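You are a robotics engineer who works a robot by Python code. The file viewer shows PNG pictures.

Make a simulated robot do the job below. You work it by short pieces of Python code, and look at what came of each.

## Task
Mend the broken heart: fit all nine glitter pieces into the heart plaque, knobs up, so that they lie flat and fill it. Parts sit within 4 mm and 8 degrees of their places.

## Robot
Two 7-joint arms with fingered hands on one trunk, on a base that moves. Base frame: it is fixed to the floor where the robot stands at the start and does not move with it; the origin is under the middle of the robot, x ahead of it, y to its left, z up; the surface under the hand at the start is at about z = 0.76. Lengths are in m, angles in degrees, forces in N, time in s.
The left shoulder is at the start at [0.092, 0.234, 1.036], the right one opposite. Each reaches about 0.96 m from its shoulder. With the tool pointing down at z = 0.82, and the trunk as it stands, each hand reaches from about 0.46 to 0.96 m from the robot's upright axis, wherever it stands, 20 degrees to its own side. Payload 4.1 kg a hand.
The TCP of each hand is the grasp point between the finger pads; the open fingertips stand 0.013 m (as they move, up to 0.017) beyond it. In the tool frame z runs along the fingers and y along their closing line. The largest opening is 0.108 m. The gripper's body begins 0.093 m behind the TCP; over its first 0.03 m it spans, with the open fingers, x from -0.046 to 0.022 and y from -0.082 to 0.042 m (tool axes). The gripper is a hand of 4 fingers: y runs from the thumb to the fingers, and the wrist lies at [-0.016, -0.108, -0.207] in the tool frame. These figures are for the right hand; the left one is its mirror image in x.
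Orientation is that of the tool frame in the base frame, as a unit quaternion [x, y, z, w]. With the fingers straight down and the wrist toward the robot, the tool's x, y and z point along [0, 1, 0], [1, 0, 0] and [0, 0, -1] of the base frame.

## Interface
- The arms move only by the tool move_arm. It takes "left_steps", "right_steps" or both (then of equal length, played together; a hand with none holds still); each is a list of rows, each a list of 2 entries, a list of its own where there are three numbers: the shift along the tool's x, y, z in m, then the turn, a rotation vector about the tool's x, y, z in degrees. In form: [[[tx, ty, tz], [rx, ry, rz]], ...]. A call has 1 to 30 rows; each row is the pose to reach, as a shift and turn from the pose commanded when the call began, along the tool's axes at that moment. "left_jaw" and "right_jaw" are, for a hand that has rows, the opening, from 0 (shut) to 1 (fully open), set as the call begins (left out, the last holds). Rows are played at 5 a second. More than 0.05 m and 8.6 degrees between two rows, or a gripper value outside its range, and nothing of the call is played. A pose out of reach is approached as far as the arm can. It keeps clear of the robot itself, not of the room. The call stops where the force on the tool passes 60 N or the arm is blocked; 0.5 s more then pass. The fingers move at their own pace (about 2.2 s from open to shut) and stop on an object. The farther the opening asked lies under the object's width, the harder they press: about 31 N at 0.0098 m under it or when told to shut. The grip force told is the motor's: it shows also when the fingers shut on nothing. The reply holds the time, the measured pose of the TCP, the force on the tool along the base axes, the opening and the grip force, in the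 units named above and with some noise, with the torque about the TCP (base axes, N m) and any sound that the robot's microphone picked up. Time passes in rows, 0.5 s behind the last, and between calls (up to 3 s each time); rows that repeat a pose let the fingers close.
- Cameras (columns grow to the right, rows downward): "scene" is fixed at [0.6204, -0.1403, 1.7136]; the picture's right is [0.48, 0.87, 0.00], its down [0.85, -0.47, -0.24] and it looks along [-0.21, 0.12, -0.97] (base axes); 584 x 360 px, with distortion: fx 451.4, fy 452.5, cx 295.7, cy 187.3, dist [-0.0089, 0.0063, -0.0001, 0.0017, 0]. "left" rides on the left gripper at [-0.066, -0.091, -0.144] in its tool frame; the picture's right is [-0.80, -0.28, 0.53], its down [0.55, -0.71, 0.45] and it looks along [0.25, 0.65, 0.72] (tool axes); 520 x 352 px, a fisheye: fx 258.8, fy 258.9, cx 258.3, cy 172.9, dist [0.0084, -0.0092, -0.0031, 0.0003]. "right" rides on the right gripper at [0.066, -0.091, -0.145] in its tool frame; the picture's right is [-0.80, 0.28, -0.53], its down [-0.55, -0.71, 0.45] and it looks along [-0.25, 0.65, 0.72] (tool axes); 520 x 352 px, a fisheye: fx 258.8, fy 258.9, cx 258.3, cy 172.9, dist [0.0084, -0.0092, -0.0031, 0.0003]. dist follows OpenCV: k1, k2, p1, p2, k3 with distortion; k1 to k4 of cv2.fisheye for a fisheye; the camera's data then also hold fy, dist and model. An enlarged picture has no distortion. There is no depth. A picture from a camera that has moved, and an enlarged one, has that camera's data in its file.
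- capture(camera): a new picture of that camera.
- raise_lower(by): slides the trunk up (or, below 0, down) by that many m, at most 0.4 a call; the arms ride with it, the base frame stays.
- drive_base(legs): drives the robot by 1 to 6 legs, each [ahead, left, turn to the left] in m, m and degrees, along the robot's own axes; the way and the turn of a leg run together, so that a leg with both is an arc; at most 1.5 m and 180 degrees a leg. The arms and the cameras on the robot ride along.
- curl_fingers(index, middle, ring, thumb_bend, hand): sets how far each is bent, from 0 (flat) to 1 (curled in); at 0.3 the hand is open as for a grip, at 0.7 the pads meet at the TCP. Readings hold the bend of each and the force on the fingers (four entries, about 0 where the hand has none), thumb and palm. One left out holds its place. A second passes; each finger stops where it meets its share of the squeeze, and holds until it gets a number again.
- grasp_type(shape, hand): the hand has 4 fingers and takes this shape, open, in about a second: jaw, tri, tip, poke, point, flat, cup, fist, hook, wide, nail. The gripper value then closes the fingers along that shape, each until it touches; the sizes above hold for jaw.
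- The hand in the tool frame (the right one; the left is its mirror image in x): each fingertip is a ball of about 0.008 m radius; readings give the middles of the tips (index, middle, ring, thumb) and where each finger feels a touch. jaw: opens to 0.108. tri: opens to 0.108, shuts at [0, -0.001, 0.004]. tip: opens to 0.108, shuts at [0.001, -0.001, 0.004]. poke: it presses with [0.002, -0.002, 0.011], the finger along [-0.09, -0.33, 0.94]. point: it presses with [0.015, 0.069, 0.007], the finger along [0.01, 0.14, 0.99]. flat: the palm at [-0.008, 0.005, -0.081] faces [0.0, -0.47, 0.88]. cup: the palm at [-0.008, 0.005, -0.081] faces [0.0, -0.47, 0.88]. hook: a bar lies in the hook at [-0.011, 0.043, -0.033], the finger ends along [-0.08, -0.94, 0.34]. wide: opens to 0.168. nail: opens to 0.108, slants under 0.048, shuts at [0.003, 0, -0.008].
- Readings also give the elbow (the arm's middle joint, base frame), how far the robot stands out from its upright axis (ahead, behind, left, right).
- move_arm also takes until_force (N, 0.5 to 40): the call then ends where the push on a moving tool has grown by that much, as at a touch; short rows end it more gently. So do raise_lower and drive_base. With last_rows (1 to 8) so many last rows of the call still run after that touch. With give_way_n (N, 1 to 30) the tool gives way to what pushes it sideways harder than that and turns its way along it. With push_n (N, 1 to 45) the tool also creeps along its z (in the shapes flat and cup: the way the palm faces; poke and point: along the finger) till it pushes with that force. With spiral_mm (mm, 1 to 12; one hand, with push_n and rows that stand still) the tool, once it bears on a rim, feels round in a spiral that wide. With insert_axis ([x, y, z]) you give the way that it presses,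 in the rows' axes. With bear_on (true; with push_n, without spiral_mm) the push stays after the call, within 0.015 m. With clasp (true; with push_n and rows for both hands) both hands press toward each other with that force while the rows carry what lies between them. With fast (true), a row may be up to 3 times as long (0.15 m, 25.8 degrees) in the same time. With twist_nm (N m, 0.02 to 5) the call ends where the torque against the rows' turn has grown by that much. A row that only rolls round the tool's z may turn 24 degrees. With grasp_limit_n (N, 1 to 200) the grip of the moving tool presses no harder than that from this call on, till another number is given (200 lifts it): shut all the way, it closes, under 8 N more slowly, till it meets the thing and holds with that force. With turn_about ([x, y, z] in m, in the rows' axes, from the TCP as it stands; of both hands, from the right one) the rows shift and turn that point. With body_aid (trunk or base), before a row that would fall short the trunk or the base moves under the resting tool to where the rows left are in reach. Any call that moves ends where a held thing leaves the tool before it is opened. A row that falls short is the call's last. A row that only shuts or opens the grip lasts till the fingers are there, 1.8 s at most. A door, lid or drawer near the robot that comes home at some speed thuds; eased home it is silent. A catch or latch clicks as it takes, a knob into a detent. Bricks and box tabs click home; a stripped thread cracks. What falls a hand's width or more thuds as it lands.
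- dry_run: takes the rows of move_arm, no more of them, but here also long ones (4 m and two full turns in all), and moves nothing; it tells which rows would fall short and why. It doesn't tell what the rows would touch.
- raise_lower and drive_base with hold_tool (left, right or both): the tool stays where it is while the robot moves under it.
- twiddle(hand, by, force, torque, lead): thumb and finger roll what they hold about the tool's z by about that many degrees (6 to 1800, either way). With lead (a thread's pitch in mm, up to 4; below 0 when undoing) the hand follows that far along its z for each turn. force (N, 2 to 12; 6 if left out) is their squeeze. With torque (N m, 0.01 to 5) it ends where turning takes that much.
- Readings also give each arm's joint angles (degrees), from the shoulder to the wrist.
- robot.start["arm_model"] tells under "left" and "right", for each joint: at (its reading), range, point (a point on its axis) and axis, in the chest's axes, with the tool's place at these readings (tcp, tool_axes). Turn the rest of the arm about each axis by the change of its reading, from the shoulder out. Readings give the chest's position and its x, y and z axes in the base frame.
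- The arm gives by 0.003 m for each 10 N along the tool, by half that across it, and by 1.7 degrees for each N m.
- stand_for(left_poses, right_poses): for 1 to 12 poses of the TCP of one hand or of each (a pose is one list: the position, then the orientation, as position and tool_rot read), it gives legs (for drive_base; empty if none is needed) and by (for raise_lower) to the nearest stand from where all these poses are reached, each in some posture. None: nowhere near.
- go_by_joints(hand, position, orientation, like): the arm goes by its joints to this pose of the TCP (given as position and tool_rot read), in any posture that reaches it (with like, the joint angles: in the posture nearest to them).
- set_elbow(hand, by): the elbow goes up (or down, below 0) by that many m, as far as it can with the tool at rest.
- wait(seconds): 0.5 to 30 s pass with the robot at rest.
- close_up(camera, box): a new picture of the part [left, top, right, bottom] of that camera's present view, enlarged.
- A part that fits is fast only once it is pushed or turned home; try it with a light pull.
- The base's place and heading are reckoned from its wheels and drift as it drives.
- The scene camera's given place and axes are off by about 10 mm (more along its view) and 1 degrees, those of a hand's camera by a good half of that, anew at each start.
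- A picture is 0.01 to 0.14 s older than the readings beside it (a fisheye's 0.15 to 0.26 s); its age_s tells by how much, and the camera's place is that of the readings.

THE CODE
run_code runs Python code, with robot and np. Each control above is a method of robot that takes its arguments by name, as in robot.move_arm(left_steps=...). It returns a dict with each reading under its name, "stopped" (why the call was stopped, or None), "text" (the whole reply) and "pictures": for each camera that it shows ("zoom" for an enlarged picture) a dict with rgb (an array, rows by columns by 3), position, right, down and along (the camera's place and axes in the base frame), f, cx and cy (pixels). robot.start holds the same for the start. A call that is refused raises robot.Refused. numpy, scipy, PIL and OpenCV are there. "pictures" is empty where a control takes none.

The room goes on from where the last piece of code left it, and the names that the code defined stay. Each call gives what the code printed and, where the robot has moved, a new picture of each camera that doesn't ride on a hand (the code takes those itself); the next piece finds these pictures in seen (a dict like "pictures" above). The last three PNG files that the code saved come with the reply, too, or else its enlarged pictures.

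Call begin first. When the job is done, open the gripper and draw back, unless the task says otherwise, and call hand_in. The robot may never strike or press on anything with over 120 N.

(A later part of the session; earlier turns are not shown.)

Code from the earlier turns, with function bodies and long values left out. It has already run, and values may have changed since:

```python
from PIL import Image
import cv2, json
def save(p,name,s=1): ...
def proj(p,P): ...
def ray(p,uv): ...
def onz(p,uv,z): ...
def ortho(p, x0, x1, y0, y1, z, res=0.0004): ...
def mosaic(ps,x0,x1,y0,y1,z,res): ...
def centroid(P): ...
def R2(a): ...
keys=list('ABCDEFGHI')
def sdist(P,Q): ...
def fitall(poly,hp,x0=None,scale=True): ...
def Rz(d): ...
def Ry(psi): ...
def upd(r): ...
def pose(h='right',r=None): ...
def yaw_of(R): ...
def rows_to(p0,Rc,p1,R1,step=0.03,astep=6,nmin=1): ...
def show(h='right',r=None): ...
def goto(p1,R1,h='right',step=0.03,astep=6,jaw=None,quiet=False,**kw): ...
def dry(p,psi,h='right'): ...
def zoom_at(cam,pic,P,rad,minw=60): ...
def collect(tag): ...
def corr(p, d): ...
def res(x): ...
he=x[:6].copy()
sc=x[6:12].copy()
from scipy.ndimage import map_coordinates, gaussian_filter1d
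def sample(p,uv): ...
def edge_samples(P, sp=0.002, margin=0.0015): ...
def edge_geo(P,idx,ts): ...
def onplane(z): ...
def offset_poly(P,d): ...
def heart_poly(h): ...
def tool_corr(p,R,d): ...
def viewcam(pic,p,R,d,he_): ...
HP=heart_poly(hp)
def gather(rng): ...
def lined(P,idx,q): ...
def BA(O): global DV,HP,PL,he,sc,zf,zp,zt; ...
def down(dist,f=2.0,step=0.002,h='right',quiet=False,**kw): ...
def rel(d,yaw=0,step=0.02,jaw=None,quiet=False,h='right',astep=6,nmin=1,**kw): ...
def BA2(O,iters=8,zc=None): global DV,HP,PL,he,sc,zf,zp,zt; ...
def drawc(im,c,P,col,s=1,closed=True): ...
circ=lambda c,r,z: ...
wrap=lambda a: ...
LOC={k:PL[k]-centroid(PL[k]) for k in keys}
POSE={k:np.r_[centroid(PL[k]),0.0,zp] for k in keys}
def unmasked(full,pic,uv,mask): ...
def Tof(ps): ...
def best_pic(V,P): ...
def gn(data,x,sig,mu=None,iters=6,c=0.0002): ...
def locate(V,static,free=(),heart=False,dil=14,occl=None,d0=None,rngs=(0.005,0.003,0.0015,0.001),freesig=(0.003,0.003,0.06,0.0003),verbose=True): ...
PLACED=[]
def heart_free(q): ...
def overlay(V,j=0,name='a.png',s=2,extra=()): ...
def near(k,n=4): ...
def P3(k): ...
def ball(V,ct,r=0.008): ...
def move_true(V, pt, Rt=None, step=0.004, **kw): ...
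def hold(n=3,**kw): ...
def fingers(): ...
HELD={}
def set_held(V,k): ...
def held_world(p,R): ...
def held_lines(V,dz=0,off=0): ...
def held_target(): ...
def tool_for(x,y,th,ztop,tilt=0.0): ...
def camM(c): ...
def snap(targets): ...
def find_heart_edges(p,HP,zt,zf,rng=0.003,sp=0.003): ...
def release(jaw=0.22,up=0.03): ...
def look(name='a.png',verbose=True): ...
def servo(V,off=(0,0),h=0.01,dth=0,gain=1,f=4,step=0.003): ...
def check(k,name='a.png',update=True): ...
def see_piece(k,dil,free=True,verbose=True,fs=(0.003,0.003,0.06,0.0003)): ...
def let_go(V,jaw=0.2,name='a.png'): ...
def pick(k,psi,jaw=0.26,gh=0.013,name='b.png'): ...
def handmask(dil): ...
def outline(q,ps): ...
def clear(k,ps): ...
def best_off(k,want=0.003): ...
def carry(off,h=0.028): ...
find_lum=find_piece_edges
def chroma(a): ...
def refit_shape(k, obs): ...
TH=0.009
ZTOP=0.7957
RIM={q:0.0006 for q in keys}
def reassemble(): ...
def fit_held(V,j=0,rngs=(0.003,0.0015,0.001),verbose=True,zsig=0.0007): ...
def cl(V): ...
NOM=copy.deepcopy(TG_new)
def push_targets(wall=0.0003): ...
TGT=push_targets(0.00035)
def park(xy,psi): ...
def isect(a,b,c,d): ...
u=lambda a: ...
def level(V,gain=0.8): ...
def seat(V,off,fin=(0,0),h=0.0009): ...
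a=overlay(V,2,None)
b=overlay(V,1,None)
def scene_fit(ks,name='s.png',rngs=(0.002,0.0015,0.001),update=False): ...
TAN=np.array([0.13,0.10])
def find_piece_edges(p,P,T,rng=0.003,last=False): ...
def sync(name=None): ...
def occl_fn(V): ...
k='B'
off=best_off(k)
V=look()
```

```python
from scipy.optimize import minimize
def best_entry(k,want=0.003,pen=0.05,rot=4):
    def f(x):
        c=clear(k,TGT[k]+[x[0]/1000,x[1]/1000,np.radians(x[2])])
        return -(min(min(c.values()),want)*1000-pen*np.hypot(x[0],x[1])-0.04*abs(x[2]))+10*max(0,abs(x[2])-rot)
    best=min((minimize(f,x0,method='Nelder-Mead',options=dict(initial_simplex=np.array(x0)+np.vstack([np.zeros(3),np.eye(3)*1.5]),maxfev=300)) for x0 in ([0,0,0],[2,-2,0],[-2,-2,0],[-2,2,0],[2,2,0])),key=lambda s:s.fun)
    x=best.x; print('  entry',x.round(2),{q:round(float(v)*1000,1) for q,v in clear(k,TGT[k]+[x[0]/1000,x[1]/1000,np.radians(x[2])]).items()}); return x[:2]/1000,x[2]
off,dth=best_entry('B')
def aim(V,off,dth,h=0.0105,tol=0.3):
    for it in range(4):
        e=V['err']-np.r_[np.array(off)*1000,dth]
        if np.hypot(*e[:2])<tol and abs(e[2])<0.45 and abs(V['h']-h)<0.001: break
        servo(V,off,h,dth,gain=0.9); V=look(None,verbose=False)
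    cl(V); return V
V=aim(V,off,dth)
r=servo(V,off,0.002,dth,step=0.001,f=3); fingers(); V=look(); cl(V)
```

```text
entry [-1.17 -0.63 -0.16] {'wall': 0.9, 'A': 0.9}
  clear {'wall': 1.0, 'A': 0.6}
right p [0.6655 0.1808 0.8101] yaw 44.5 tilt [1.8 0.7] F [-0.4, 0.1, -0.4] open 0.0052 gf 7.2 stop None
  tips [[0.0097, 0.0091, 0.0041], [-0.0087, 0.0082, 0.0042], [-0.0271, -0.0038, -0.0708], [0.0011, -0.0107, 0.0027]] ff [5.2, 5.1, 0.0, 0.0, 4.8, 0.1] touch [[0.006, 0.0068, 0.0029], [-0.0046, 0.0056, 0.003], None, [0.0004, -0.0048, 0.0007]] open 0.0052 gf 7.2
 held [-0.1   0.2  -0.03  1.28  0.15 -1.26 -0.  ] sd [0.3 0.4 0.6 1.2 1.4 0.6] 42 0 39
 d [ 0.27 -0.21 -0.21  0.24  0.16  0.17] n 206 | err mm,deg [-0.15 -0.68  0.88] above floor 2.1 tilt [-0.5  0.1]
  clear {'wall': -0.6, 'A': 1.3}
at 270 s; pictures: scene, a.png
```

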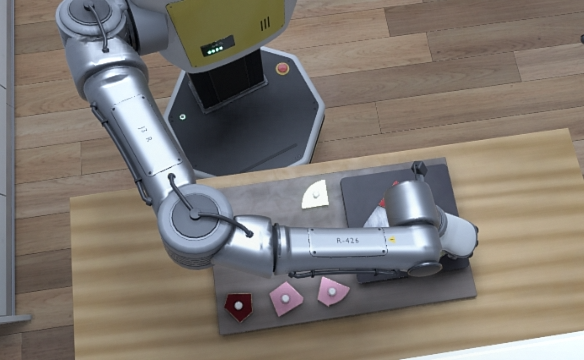

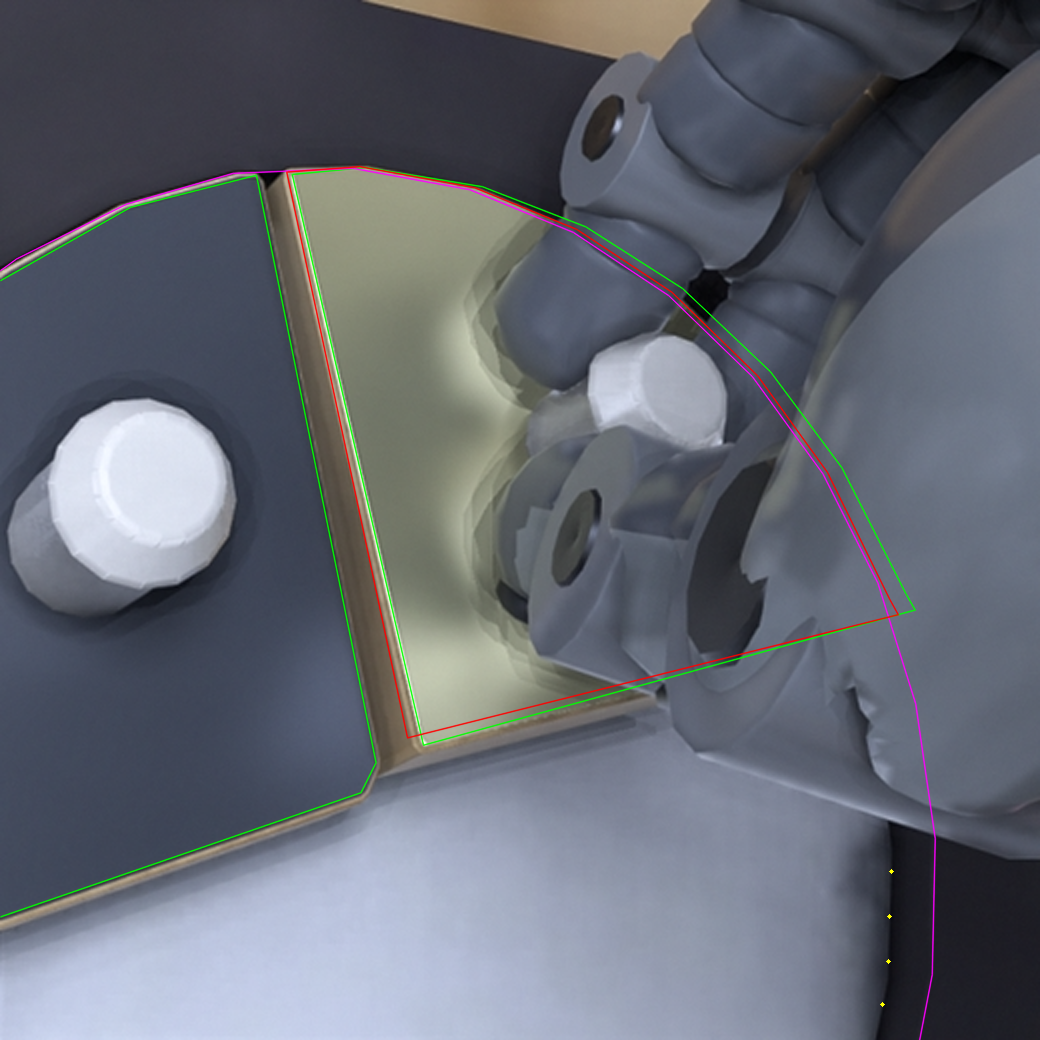

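```python
def finish(V,fin=(0,0),h=0.0009,n=4):
    for it in range(n):
        e=V['err']-np.r_[np.array(fin)*1000,0]
        if np.hypot(*e[:2])<0.4 and abs(e[2])<0.6 and V['h']<h+0.0006: break
        r=servo(V,fin,h,step=0.001,f=3,gain=0.9); V=look(None); cl(V)
        if r['stopped']: break
    return V
V=finish(V); V=let_go(V)
goto([0.6,-0.07,0.87],Ry(15),quiet=True); sync('s.png')
```

```text
right p [0.6669 0.1832 0.8097] yaw 44.2 tilt [1.9 0.7] F [0.1, 0.3, -0.5] open 0.0058 gf 7.8 stop None
 held [-0.05  0.17 -0.    1.44  0.05 -1.34 -0.01] sd [0.3 0.4 0.6 1.2 1.3 0.6] 42 0 40
 d [ 0.97  0.04 -0.7   0.24  0.17  0.07] n 220 | err mm,deg [0.1  0.15 0.47] above floor 1.3 tilt [-0.3  0.4]
  clear {'wall': -0.6, 'A': 1.7}
  tips [[0.0087, 0.0189, 0.0044], [-0.0092, 0.0191, 0.0034], [-0.0268, -0.008, -0.0598], [-0.0007, -0.019, 0.0036]] ff [0.0, 0.0, 0.0, 0.0, 0.0, 0.0] touch None open 0.0219 gf 0.0
right p [0.6653 0.1812 0.8401] yaw 44.2 tilt [1.9 0.7] F [0.2, -0.1, 0.4] open 0.0219 gf 0.0 stop None
  D n 62 err [-0.32  0.54 -0.01] dz -0.13 off 0.13
  E n 54 err [-0.6   0.4   1.36] dz 0.01 off 0.19
  A n 87 err [-0.58 -0.13 -0.34] dz -0.00 off 0.03
  B n 46 err [-1.   -0.04  1.13] dz -0.02 off 0.16
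  heart n 24 [ 0.61 -0.73 -2.05  0.1   0.09  0.03]
 scene D n 87 87 err [-0.32  0.29  0.07] vs hand [0.05 0.01 0.03] off 0.11
 scene E n 84 84 err [-0.59 -0.12  0.96] vs hand [-0.15  0.06 -0.1 ] off -0.01
 scene A n 66 66 err [-0.78 -0.3  -0.16] vs hand [-0.43 -0.29 -0.15] off 0.06
 scene B n 86 80 err [-1.54  0.16  1.22] vs hand [-0.54  0.2   0.09] off 0.13
at 279 s; pictures: scene, a.png, s.png
```

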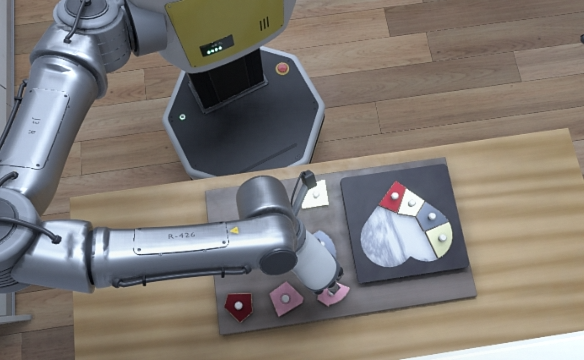

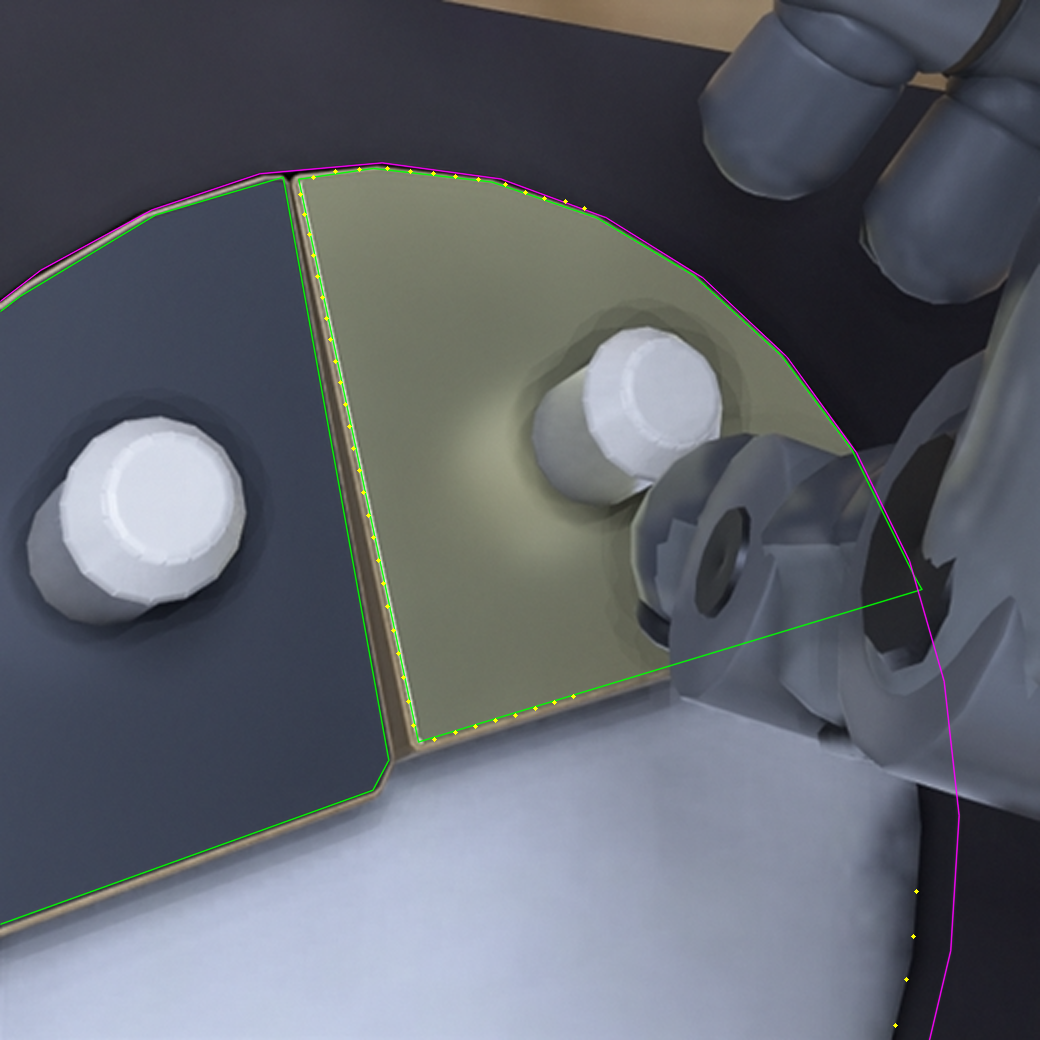

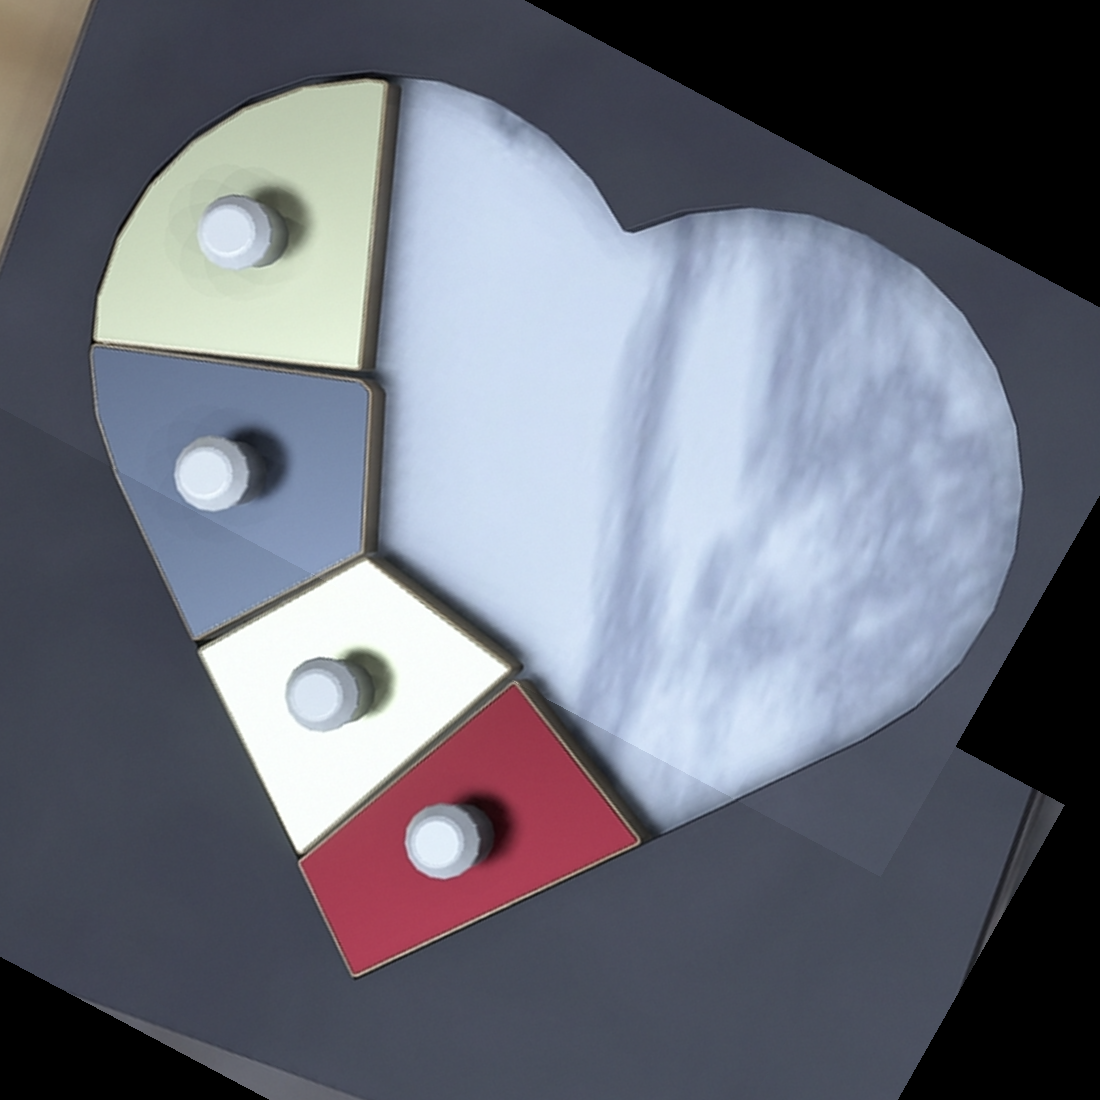

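```python
k='I'; V=pick('I',18)
off,dth=best_entry(k); V=carry(off)
servo(V,off,0.011,dth); V=look(None); V=level(V); V=aim(V,off,dth,tol=0.6); V=look(); cl(V)
```

```text
right p [ 0.6517 -0.0658  0.8187] yaw 18.0 tilt [0.  0.3] F [-0.2, -0.4, 0.4] open 0.0272 gf 0.0 stop None
right p [ 0.6526 -0.0656  0.7986] yaw 18.0 tilt [0.  0.3] F [-0.2, 0.0, -0.5] open 0.0272 gf 0.0 stop None
  pre-grip err [-0.06 -0.98  1.91]
right p [ 0.6529 -0.0645  0.7967] yaw 18.0 tilt [0.  0.3] F [0.7, 0.9, 0.1] open 0.0272 gf 0.2 stop None
right p [ 0.6534 -0.0643  0.7936] yaw 18.0 tilt [0.  0.3] F [-0.3, 0.5, 1.9] open 0.006 gf 6.6 stop None
  tips [[0.0091, 0.0071, 0.0037], [-0.0098, 0.0088, 0.0039], [-0.027, -0.0052, -0.0705], [0.0005, -0.0119, 0.0025]] ff [4.1, 5.0, 0.1, 0.1, 5.5, 0.0] touch [[0.0049, 0.0063, 0.0051], [-0.005, 0.0057, 0.0027], None, [0.0001, -0.0056, 0.0005]] open 0.006 gf 6.6
 d [ 0.45 -0.67  0.02  0.03  0.07  0.17] sd [0.11 0.09 0.15 0.07 0.13 0.04] [('H', 65, 58), ('F', 85, 85), ('I', 42, 36), ('heart', 47, 46), ('heart', 36, 35), ('heart', 34, 31), ('heart', 18, 16)]
  moved I [-0.14 -0.77 -5.86  0.  ] off -0.02
  in hand [-1.22  1.46 10.04]
  entry [-10.42  -3.71   0.  ] {'wall': 3.0, 'A': 3.0, 'B': 6.0}
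right p [0.6549 0.1342 0.8333] yaw -20.8 tilt [-0.2  0. ] F [0.0, -0.9, 0.2] open 0.0051 gf 7.0 stop None
  tips [[0.0088, 0.0072, 0.0042], [-0.0092, 0.0094, 0.004], [-0.027, -0.0052, -0.0705], [0.0005, -0.0113, 0.0031]] ff [2.1, 4.5, 0.0, 0.1, 7.0, 0.0] touch [[0.0052, 0.0063, 0.0022], [-0.0054, 0.006, 0.0043], None, [0.0018, -0.008, 0.0031]] open 0.0051 gf 7.0
 held [ 0.12  0.5   0.24  0.44 -2.12  1.39 -0.03] sd [0.2 0.3 0.6 0.6 0.6 0.2] 44 48 91
 d [ 1.36 -0.56 -0.12 -0.21  0.25  0.31] n 267 | err mm,deg [-9.29 -4.93 -0.88] above floor 25.1 tilt [1.8 2. ]
right p [0.6542 0.1352 0.8187] yaw -20.2 tilt [-0.3  0.1] F [0.1, 0.2, -0.2] open 0.0055 gf 7.0 stop None
 held [ 0.22  0.25  0.3   1.82 -0.65  2.37 -0.04] sd [0.2 0.3 0.6 0.6 1.1 0.3] 44 21 63
 d [ 1.3   1.01 -2.72 -0.09  0.24  0.14] n 268 | err mm,deg [-9.77 -2.92 -1.35] above floor 10.5 tilt [2.6 0.2]
right p [0.6549 0.136  0.8203] yaw -20.2 tilt [1.9 0.2] F [-0.2, 0.3, -0.4] open 0.007 gf 7.2 stop None
 held [ 0.27  0.18  0.33  2.07 -0.91  2.62 -0.04] sd [0.2 0.3 0.6 0.6 1.1 0.3] 44 21 64
 d [ 1.8   1.04 -1.2  -0.12  0.25  0.14] n 266 | err mm,deg [-9.85 -3.3  -1.61] above floor 11.2 tilt [0.8 0.1]
right p [0.6524 0.135  0.8187] yaw -18.6 tilt [1.7 0.4] F [-0.6, 0.1, -0.5] open 0.0064 gf 6.9 stop None
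 d [ 1.16 -0.68 -1.73 -0.1   0.24  0.17] n 268 | err mm,deg [-11.19  -3.29   0.1 ] above floor 10.1 tilt [ 0.8 -0.3]
right p [0.6544 0.1354 0.8195] yaw -18.4 tilt [1.8 0.4] F [-0.4, 0.0, -0.1] open 0.0062 gf 6.6 stop None
 d [ 0.98  0.96 -1.2  -0.07  0.22  0.27] n 267 | err mm,deg [-9.79 -3.67 -0.52] above floor 10.9 tilt [ 1.5 -0.5]
right p [0.6532 0.1348 0.8182] yaw -18.4 tilt [1.8 0.4] F [0.3, 0.2, -0.2] open 0.0067 gf 7.1 stop None
 d [ 2.18  0.35 -1.9  -0.09  0.22  0.19] n 266 | err mm,deg [-10.56  -3.98  -0.66] above floor 9.8 tilt [ 1.2 -0.6]
right p [0.6539 0.1356 0.8184] yaw -17.7 tilt [1.9 0.4] F [0.4, -0.2, 0.4] open 0.0062 gf 7.0 stop None
 d [ 1.04 -0.12 -1.23 -0.16  0.26  0.26] n 268 | err mm,deg [-10.23  -3.32  -0.19] above floor 11.1 tilt [ 1.2 -0.6]
  clear {'wall': 3.2, 'A': 2.5, 'B': 5.6}
 held [ 0.38  0.15  0.2   3.07 -0.68  4.13 -0.02] sd [0.2 0.3 0.6 0.6 1.  0.3] 44 24 67
 d [ 1.06 -0.2  -1.24 -0.16  0.26  0.26] n 268 | err mm,deg [-10.23  -3.49  -0.48] above floor 11.1 tilt [ 1.8 -0.5]
  clear {'wall': 3.1, 'A': 2.6, 'B': 5.6}
at 305 s; pictures: scene, b.png, a.png
```

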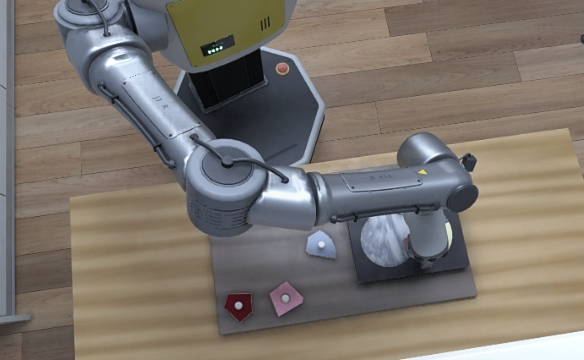

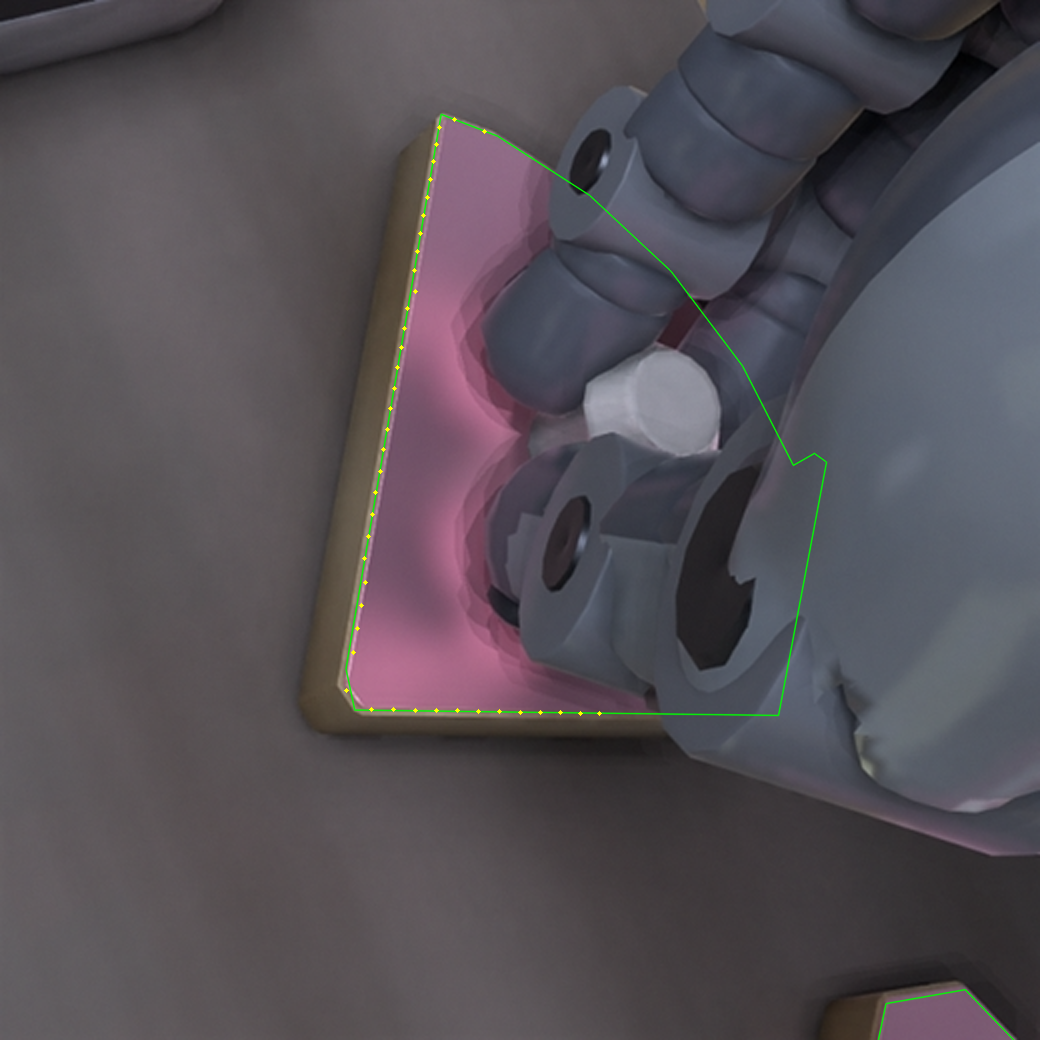

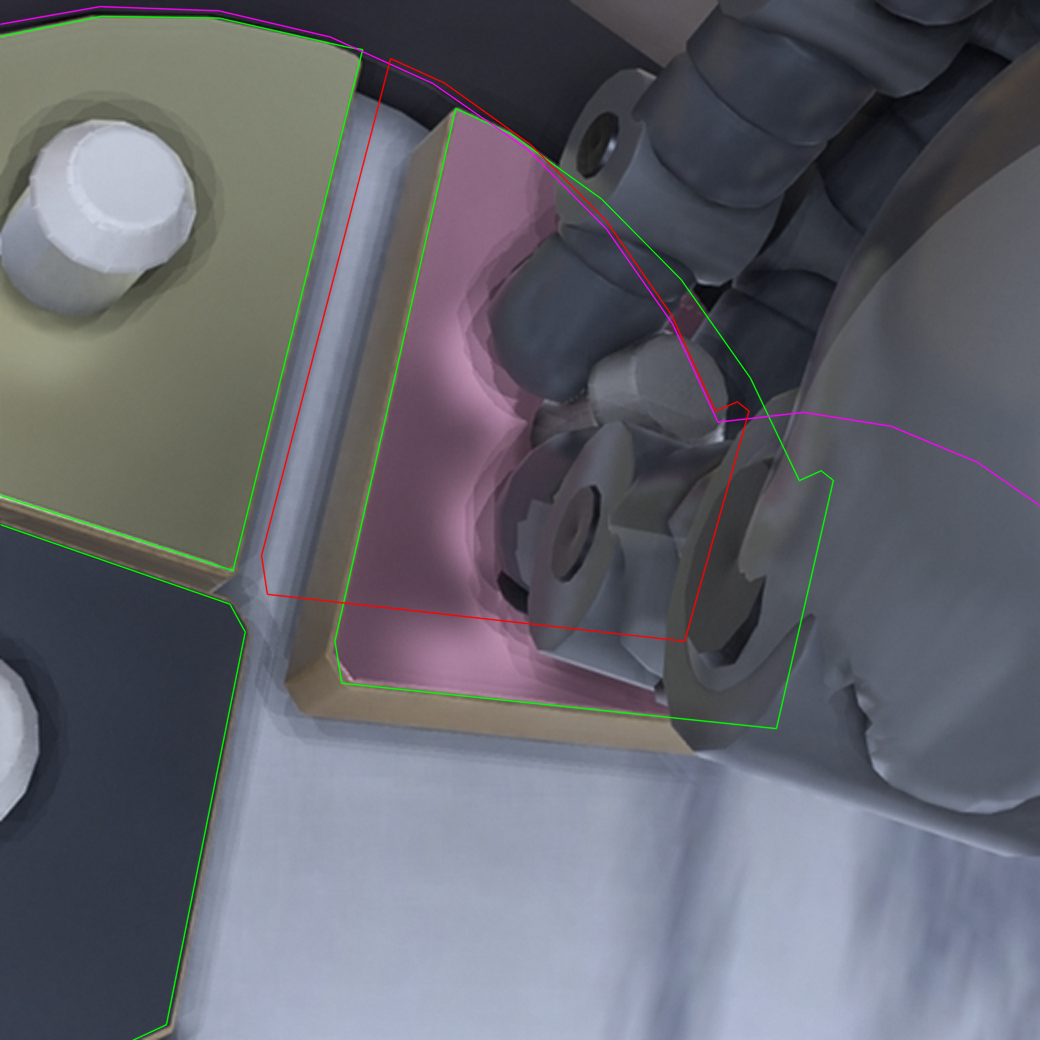

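```python
r=servo(V,off,0.002,dth,step=0.002,f=3); V=look(None); cl(V)
assert r['stopped'] is None and V['h']<0.004
print({q:round(v*1000,1) for q,v in clear(k,TGT[k]+[-0.003,0.0,0]).items()},{q:round(v*1000,1) for q,v in clear(k,TGT[k]).items()})
r=servo(V,(-0.003,0.0),0.0012,step=0.002,f=3); V=look(None); cl(V)
V=finish(V,h=0.0006); V=look('b.png'); V=let_go(V)
goto([0.55,-0.07,0.87],Ry(15),quiet=True); sync('s.png')
```

```text
right p [0.654  0.1363 0.8103] yaw -17.1 tilt [1.8 0.3] F [-0.4, 0.0, -0.3] open 0.0051 gf 6.4 stop None
 held [ 0.67  0.44  0.3   2.91 -0.97  2.96 -0.04] sd [0.3 0.4 0.7 0.9 1.3 0.4] 44 0 44
 d [ 1.67  0.21 -1.53 -0.12  0.29  0.22] n 261 | err mm,deg [-10.34  -3.16   1.2 ] above floor 2.2 tilt [ 1.7 -0.1]
  clear {'wall': 3.4, 'A': 3.0, 'B': 5.6}
{'wall': np.float64(0.7), 'A': np.float64(0.2), 'B': np.float64(1.5)} {'wall': np.float64(-2.1), 'A': np.float64(2.0), 'B': np.float64(1.2)}
right p [0.6598 0.1388 0.807 ] yaw -18.1 tilt [2.2 0.3] F [-0.9, -0.5, -0.4] open 0.0048 gf 7.0 stop None
 held [ 0.7   0.46  0.33  3.02 -1.12  3.45 -0.04] sd [0.3 0.4 0.7 1.  1.4 0.4] 44 0 41
 d [ 0.79 -0.86 -1.85 -0.15  0.09 -0.06] n 173 | err mm,deg [-2.46 -0.84 -0.49] above floor 0.2 tilt [ 1.2 -0. ]
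  clear {'wall': 0.7, 'A': 1.1, 'B': 2.1}
right p [0.6628 0.139  0.8089] yaw -18.1 tilt [2.3 0.4] F [0.7, 0.1, 0.4] open 0.0051 gf 6.5 stop None
 held [ 0.73  0.4   0.33  2.7  -1.18  3.58 -0.04] sd [0.3 0.4 0.7 0.9 1.3 0.4] 44 0 44
 d [ 1.85 -0.09 -1.36 -0.19  0.04  0.03] n 173 | err mm,deg [-0.46 -0.19 -0.6 ] above floor 0.3 tilt [0.9 0.2]
  clear {'wall': -1.3, 'A': 1.8, 'B': 1.2}
right p [0.6642 0.1399 0.8095] yaw -17.4 tilt [2.2 0.2] F [0.0, 0.2, -0.6] open 0.0056 gf 6.5 stop None
 held [ 0.94  0.21  0.25  2.79 -0.6   3.28 -0.03] sd [0.3 0.4 0.7 0.9 1.3 0.4] 45 0 44
 d [ 1.54 -0.09 -1.16 -0.16  0.08 -0.03] n 171 | err mm,deg [0.25 0.14 0.57] above floor 0.7 tilt [ 0.9 -0.2]
  clear {'wall': -2.4, 'A': 2.1, 'B': 1.3}
 held [ 1.09  0.16  0.26  2.78 -0.6   3.43 -0.03] sd [0.3 0.4 0.7 0.9 1.3 0.4] 45 0 44
 d [ 1.55 -0.13 -1.17 -0.17  0.07 -0.03] n 173 | err mm,deg [0.26 0.25 0.41] above floor 0.7 tilt [ 0.8 -0.2]
  tips [[0.0086, 0.0185, 0.0038], [-0.01, 0.0179, 0.0037], [-0.0266, -0.0086, -0.0598], [-0.0012, -0.0199, 0.0033]] ff [0.0, 0.1, 0.0, 0.0, 0.2, 0.0] touch None open 0.0217 gf 0.0
right p [0.6626 0.1392 0.8396] yaw -17.4 tilt [2.2 0.2] F [0.6, -0.1, 0.0] open 0.0217 gf 0.1 stop None
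  A n 87 err [-0.65 -0.18  0.06] dz -0.01 off -0.04
  B n 87 err [-1.   -0.23  1.64] dz 0.02 off 0.21
  I n 47 err [-0.16  0.96  0.25] dz -0.02 off -0.00
  heart n 25 [ 1.83 -0.36 -0.53 -0.07  0.09  0.05]
 scene D n 87 87 err [-0.33  0.29  0.08] vs hand [0.01 0.   0.01] off 0.11
 scene E n 84 84 err [-0.58 -0.13  0.95] vs hand [-0.04  0.01 -0.04] off -0.01
 scene A n 62 62 err [-0.73 -0.14  0.15] vs hand [-0.1   0.06  0.26] off 0.06
 scene B n 86 79 err [-1.54  0.23  1.15] vs hand [-0.18  0.14 -0.03] off 0.14
 scene I n 82 65 err [0.14 0.93 0.21] vs hand [ 0.31 -0.03 -0.04] off 0.04
at 320 s; pictures: scene, b.png, a.png, s.png
```

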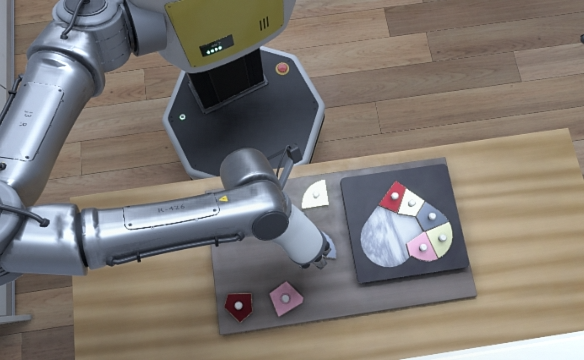

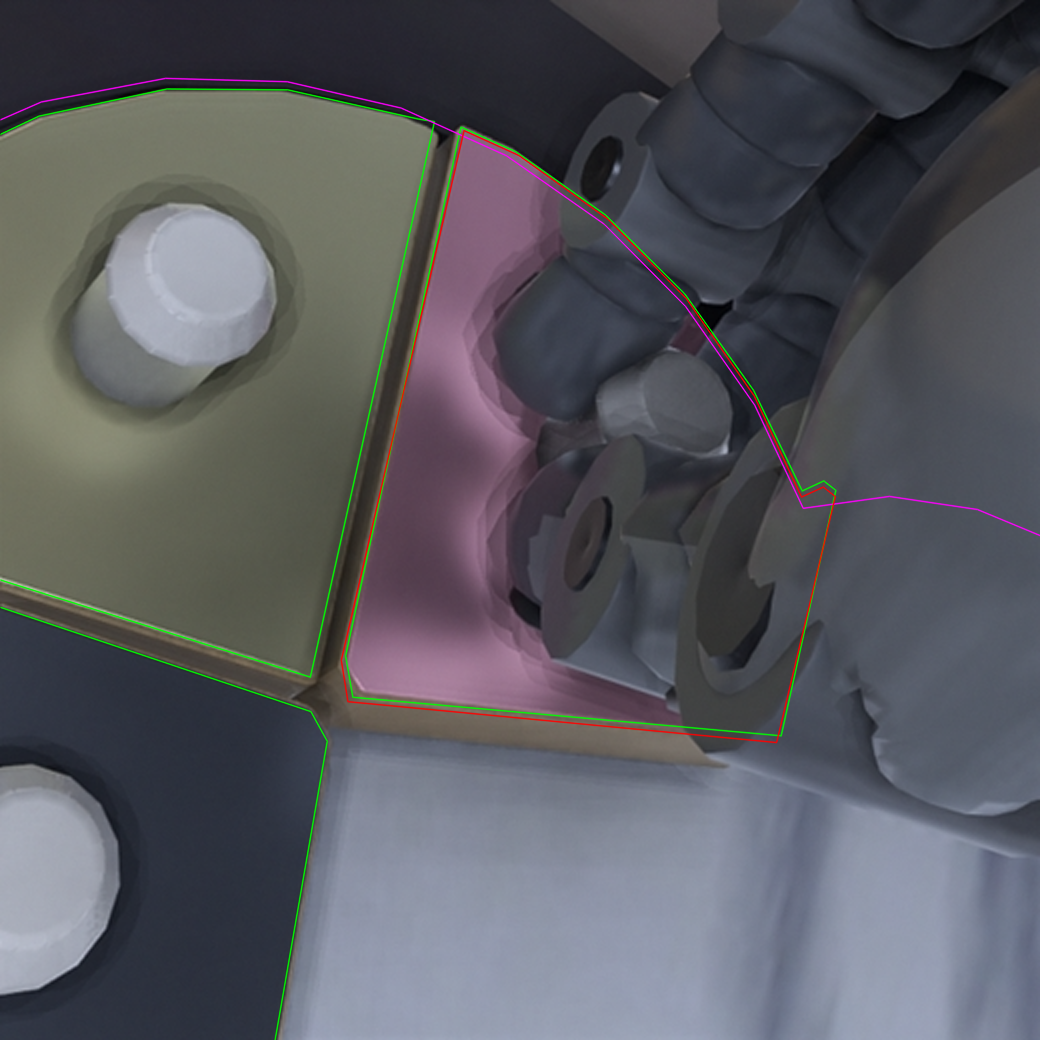

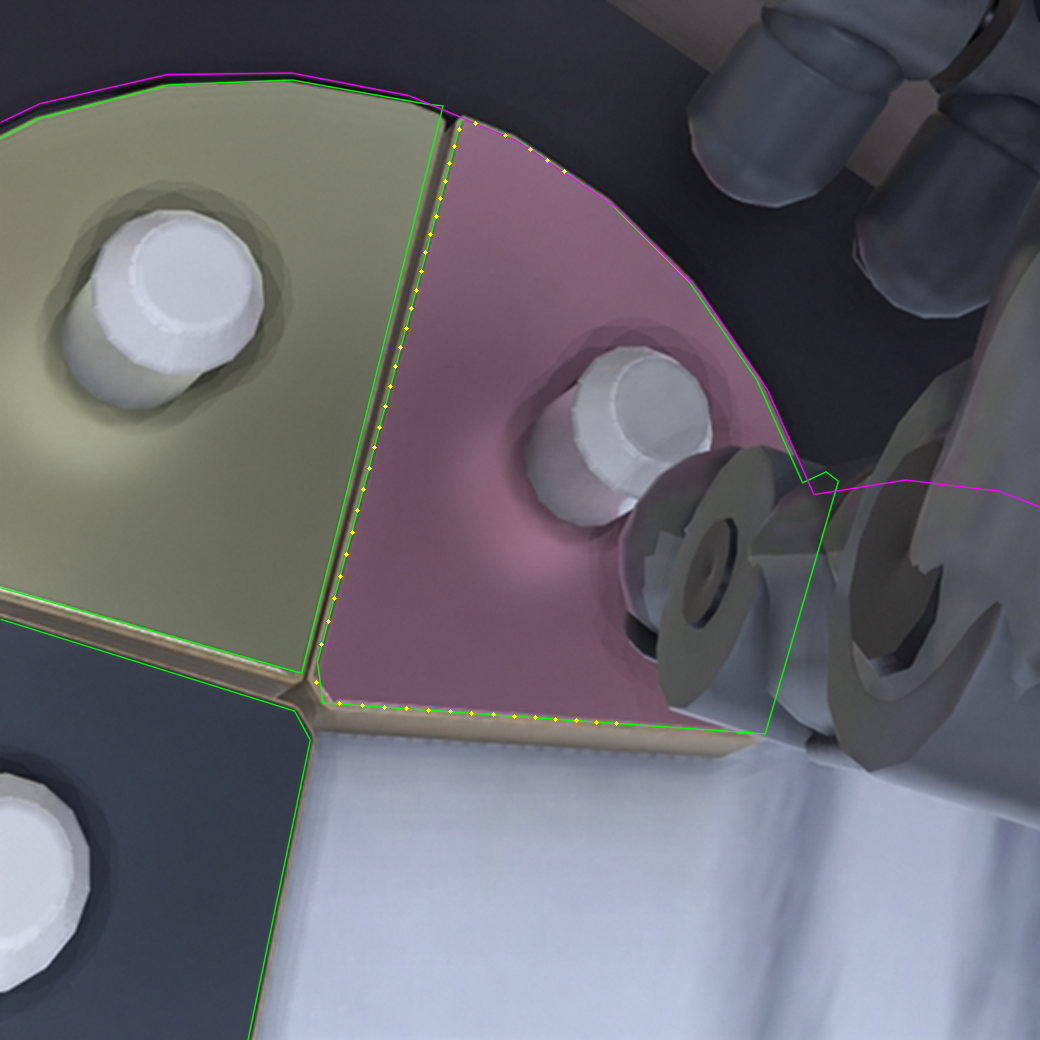

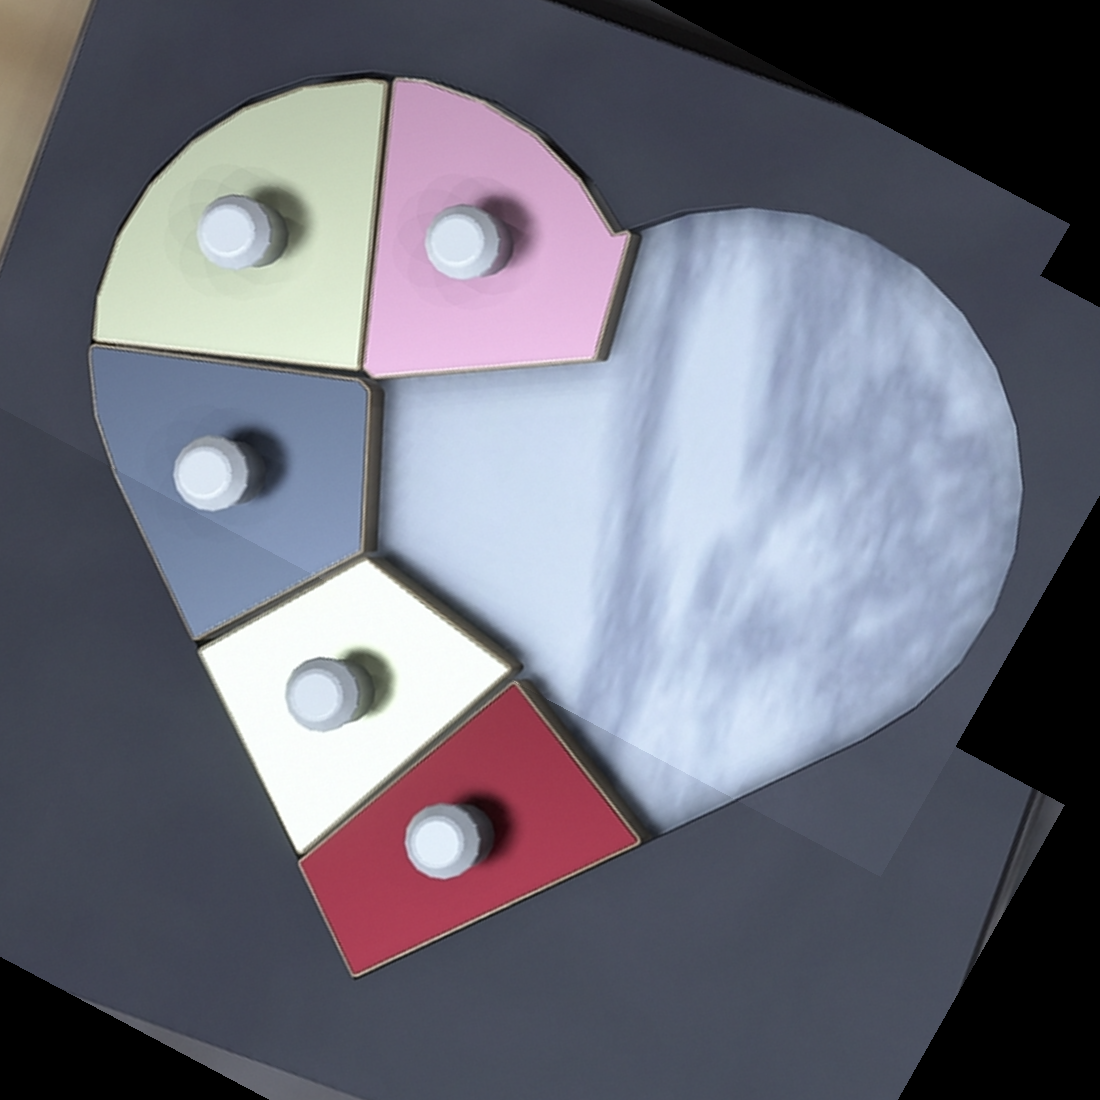

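```python
CORR={}
def outline(q,ps):
    if q not in CORR:
        P=offset_poly(LOC[q],RIM[q])@R2(NOM[q][2]).T+NOM[q][:2]
        for i in range(len(P)):
            for _ in range(5):
                d=sdist(P[i:i+1],HP)[0]
                if d<0.0008:
                    g=np.array([sdist(P[i:i+1]+e,HP)[0]-d for e in np.eye(2)*1e-5])/1e-5; P[i]+=u(g)*(0.0008-d)
        CORR[q]=(P-NOM[q][:2])@R2(NOM[q][2])
    return CORR[q]@R2(ps[2]).T+ps[:2]
print(dry(np.r_[POSE['F'][:2],0.795],33)[:120])
k='F'; V=pick('F',33)
off,dth=best_entry(k,pen=0.12); V=carry(off)
servo(V,off,0.011,dth); V=look(None); V=level(V); V=aim(V,off,dth,tol=0.8); V=look(); cl(V)
```

```text
every row is in reach
right fingertips at the last pose, as now bent (base frame): [[0.573, -0.021, 0.791], [0.583, -0.0
right p [ 0.5609 -0.0413  0.8177] yaw 32.8 tilt [-0.2 -0.1] F [-0.7, 0.0, -0.3] open 0.0265 gf 0.0 stop None
right p [ 0.5602 -0.0388  0.7993] yaw 32.8 tilt [-0.2 -0.1] F [0.1, -0.4, -0.3] open 0.0265 gf 0.0 stop None
  pre-grip err [0.05 0.47 2.85]
right p [ 0.562  -0.0392  0.7966] yaw 33.0 tilt [-0.1 -0.2] F [0.1, 0.5, -0.9] open 0.0265 gf 0.0 stop None
right p [ 0.562  -0.0382  0.7932] yaw 32.9 tilt [-0.1 -0.1] F [0.0, -0.1, 1.0] open 0.005 gf 9.8 stop stopped in row 8 (right hand): the force on the tool changed by as much as was asked; the commanded pose now lies on the row's line, as far along as the tool got
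  tips [[0.0085, 0.008, 0.0041], [-0.009, 0.0099, 0.0032], [-0.028, -0.004, -0.0713], [0.0011, -0.0109, 0.0028]] ff [4.4, 6.6, 0.1, 0.1, 8.6, 0.0] touch [[0.0049, 0.0055, 0.0025], [-0.0053, 0.0062, 0.005], None, [-0.0011, -0.0061, 0.0025]] open 0.005 gf 9.8
 d [ 0.54 -0.5  -0.02  0.05  0.09  0.05] sd [0.13 0.11 0.12 0.04 0.04 0.05] [('C', 31, 20), ('H', 86, 53), ('D', 76, 71), ('E', 61, 53), ('A', 42, 42), ('B', 56, 56), ('I', 69, 46), ('F', 39, 39), ('heart', 42, 41), ('heart', 30, 29), ('heart', 12, 12), ('heart', 15, 15), ('heart', 10, 10), ('heart', 5, 5)]
  moved F [ 0.15 -0.59 -1.82  0.02] off 0.13
  in hand [-1.1   2.02 10.41]
  entry [-4.13  0.44 -0.58] {'wall': 3.0, 'I': 3.0}
right p [0.6458 0.0849 0.8349] yaw -74.3 tilt [-0.1  0.1] F [-0.4, 0.6, -0.3] open 0.0064 gf 10.4 stop None
  tips [[0.0085, 0.008, 0.0041], [-0.0092, 0.01, 0.0038], [-0.028, -0.004, -0.0713], [0.0012, -0.0094, 0.0012]] ff [3.9, 6.4, 0.0, 0.0, 9.5, 0.0] touch [[0.0046, 0.0059, 0.0022], [-0.0061, 0.0064, 0.0038], None, [0.0015, -0.0069, 0.0035]] open 0.0064 gf 10.4
 held [-0.05  0.34 -0.25  1.12  0.3   1.    0.03] sd [0.2 0.3 0.6 0.7 0.9 0.6] 39 24 63
 d [ 1.97 -1.33 -1.41 -0.04  0.09 -0.  ] n 221 | err mm,deg [-2.17 -0.37 -1.13] above floor 26.6 tilt [ 0.1 -1.1]
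right p [0.6439 0.0851 0.8186] yaw -73.7 tilt [-0.1 -0. ] F [0.2, -1.2, 0.5] open 0.0064 gf 10.3 stop None
 held [ 0.17  0.19 -0.17  1.46  0.66  0.43  0.02] sd [0.2 0.3 0.6 0.7 0.8 0.5] 40 23 63
 d [ 1.37 -0.69 -0.67  0.01  0.17 -0.1 ] n 234 | err mm,deg [-4.31  0.07 -0.07] above floor 11.3 tilt [-0.1 -1.4]
right p [0.6438 0.0852 0.8186] yaw -73.7 tilt [-0.2 -1.2] F [0.7, -0.2, 0.1] open 0.0063 gf 10.3 stop None
 held [ 0.26  0.22 -0.15  1.4   0.73  0.33  0.01] sd [0.2 0.3 0.6 0.7 0.8 0.5] 40 23 63
 d [ 0.49 -0.13 -0.98 -0.05  0.15 -0.05] n 239 | err mm,deg [-4.4  -0.07 -0.  ] above floor 11.2 tilt [ 0.  -0.2]
right p [0.6431 0.085  0.8194] yaw -74.1 tilt [-0.4 -1.3] F [-0.1, -0.5, -0.4] open 0.0063 gf 9.5 stop None
 d [ 2.41 -1.72 -0.85 -0.02  0.09 -0.01] n 228 | err mm,deg [-4.02  0.88 -0.43] above floor 11.1 tilt [ 0.  -0.2]
  clear {'wall': 3.3, 'I': 2.5}
 held [ 0.24  0.22 -0.16  1.4   0.74  0.29  0.02] sd [0.2 0.3 0.6 0.7 0.8 0.5] 40 23 63
 d [ 2.46 -1.77 -0.77 -0.01  0.08  0.01] n 232 | err mm,deg [-3.95  0.84 -0.38] above floor 11.1 tilt [ 0.  -0.2]
  clear {'wall': 3.2, 'I': 2.5}
at 346 s; pictures: scene, b.png, a.png
```

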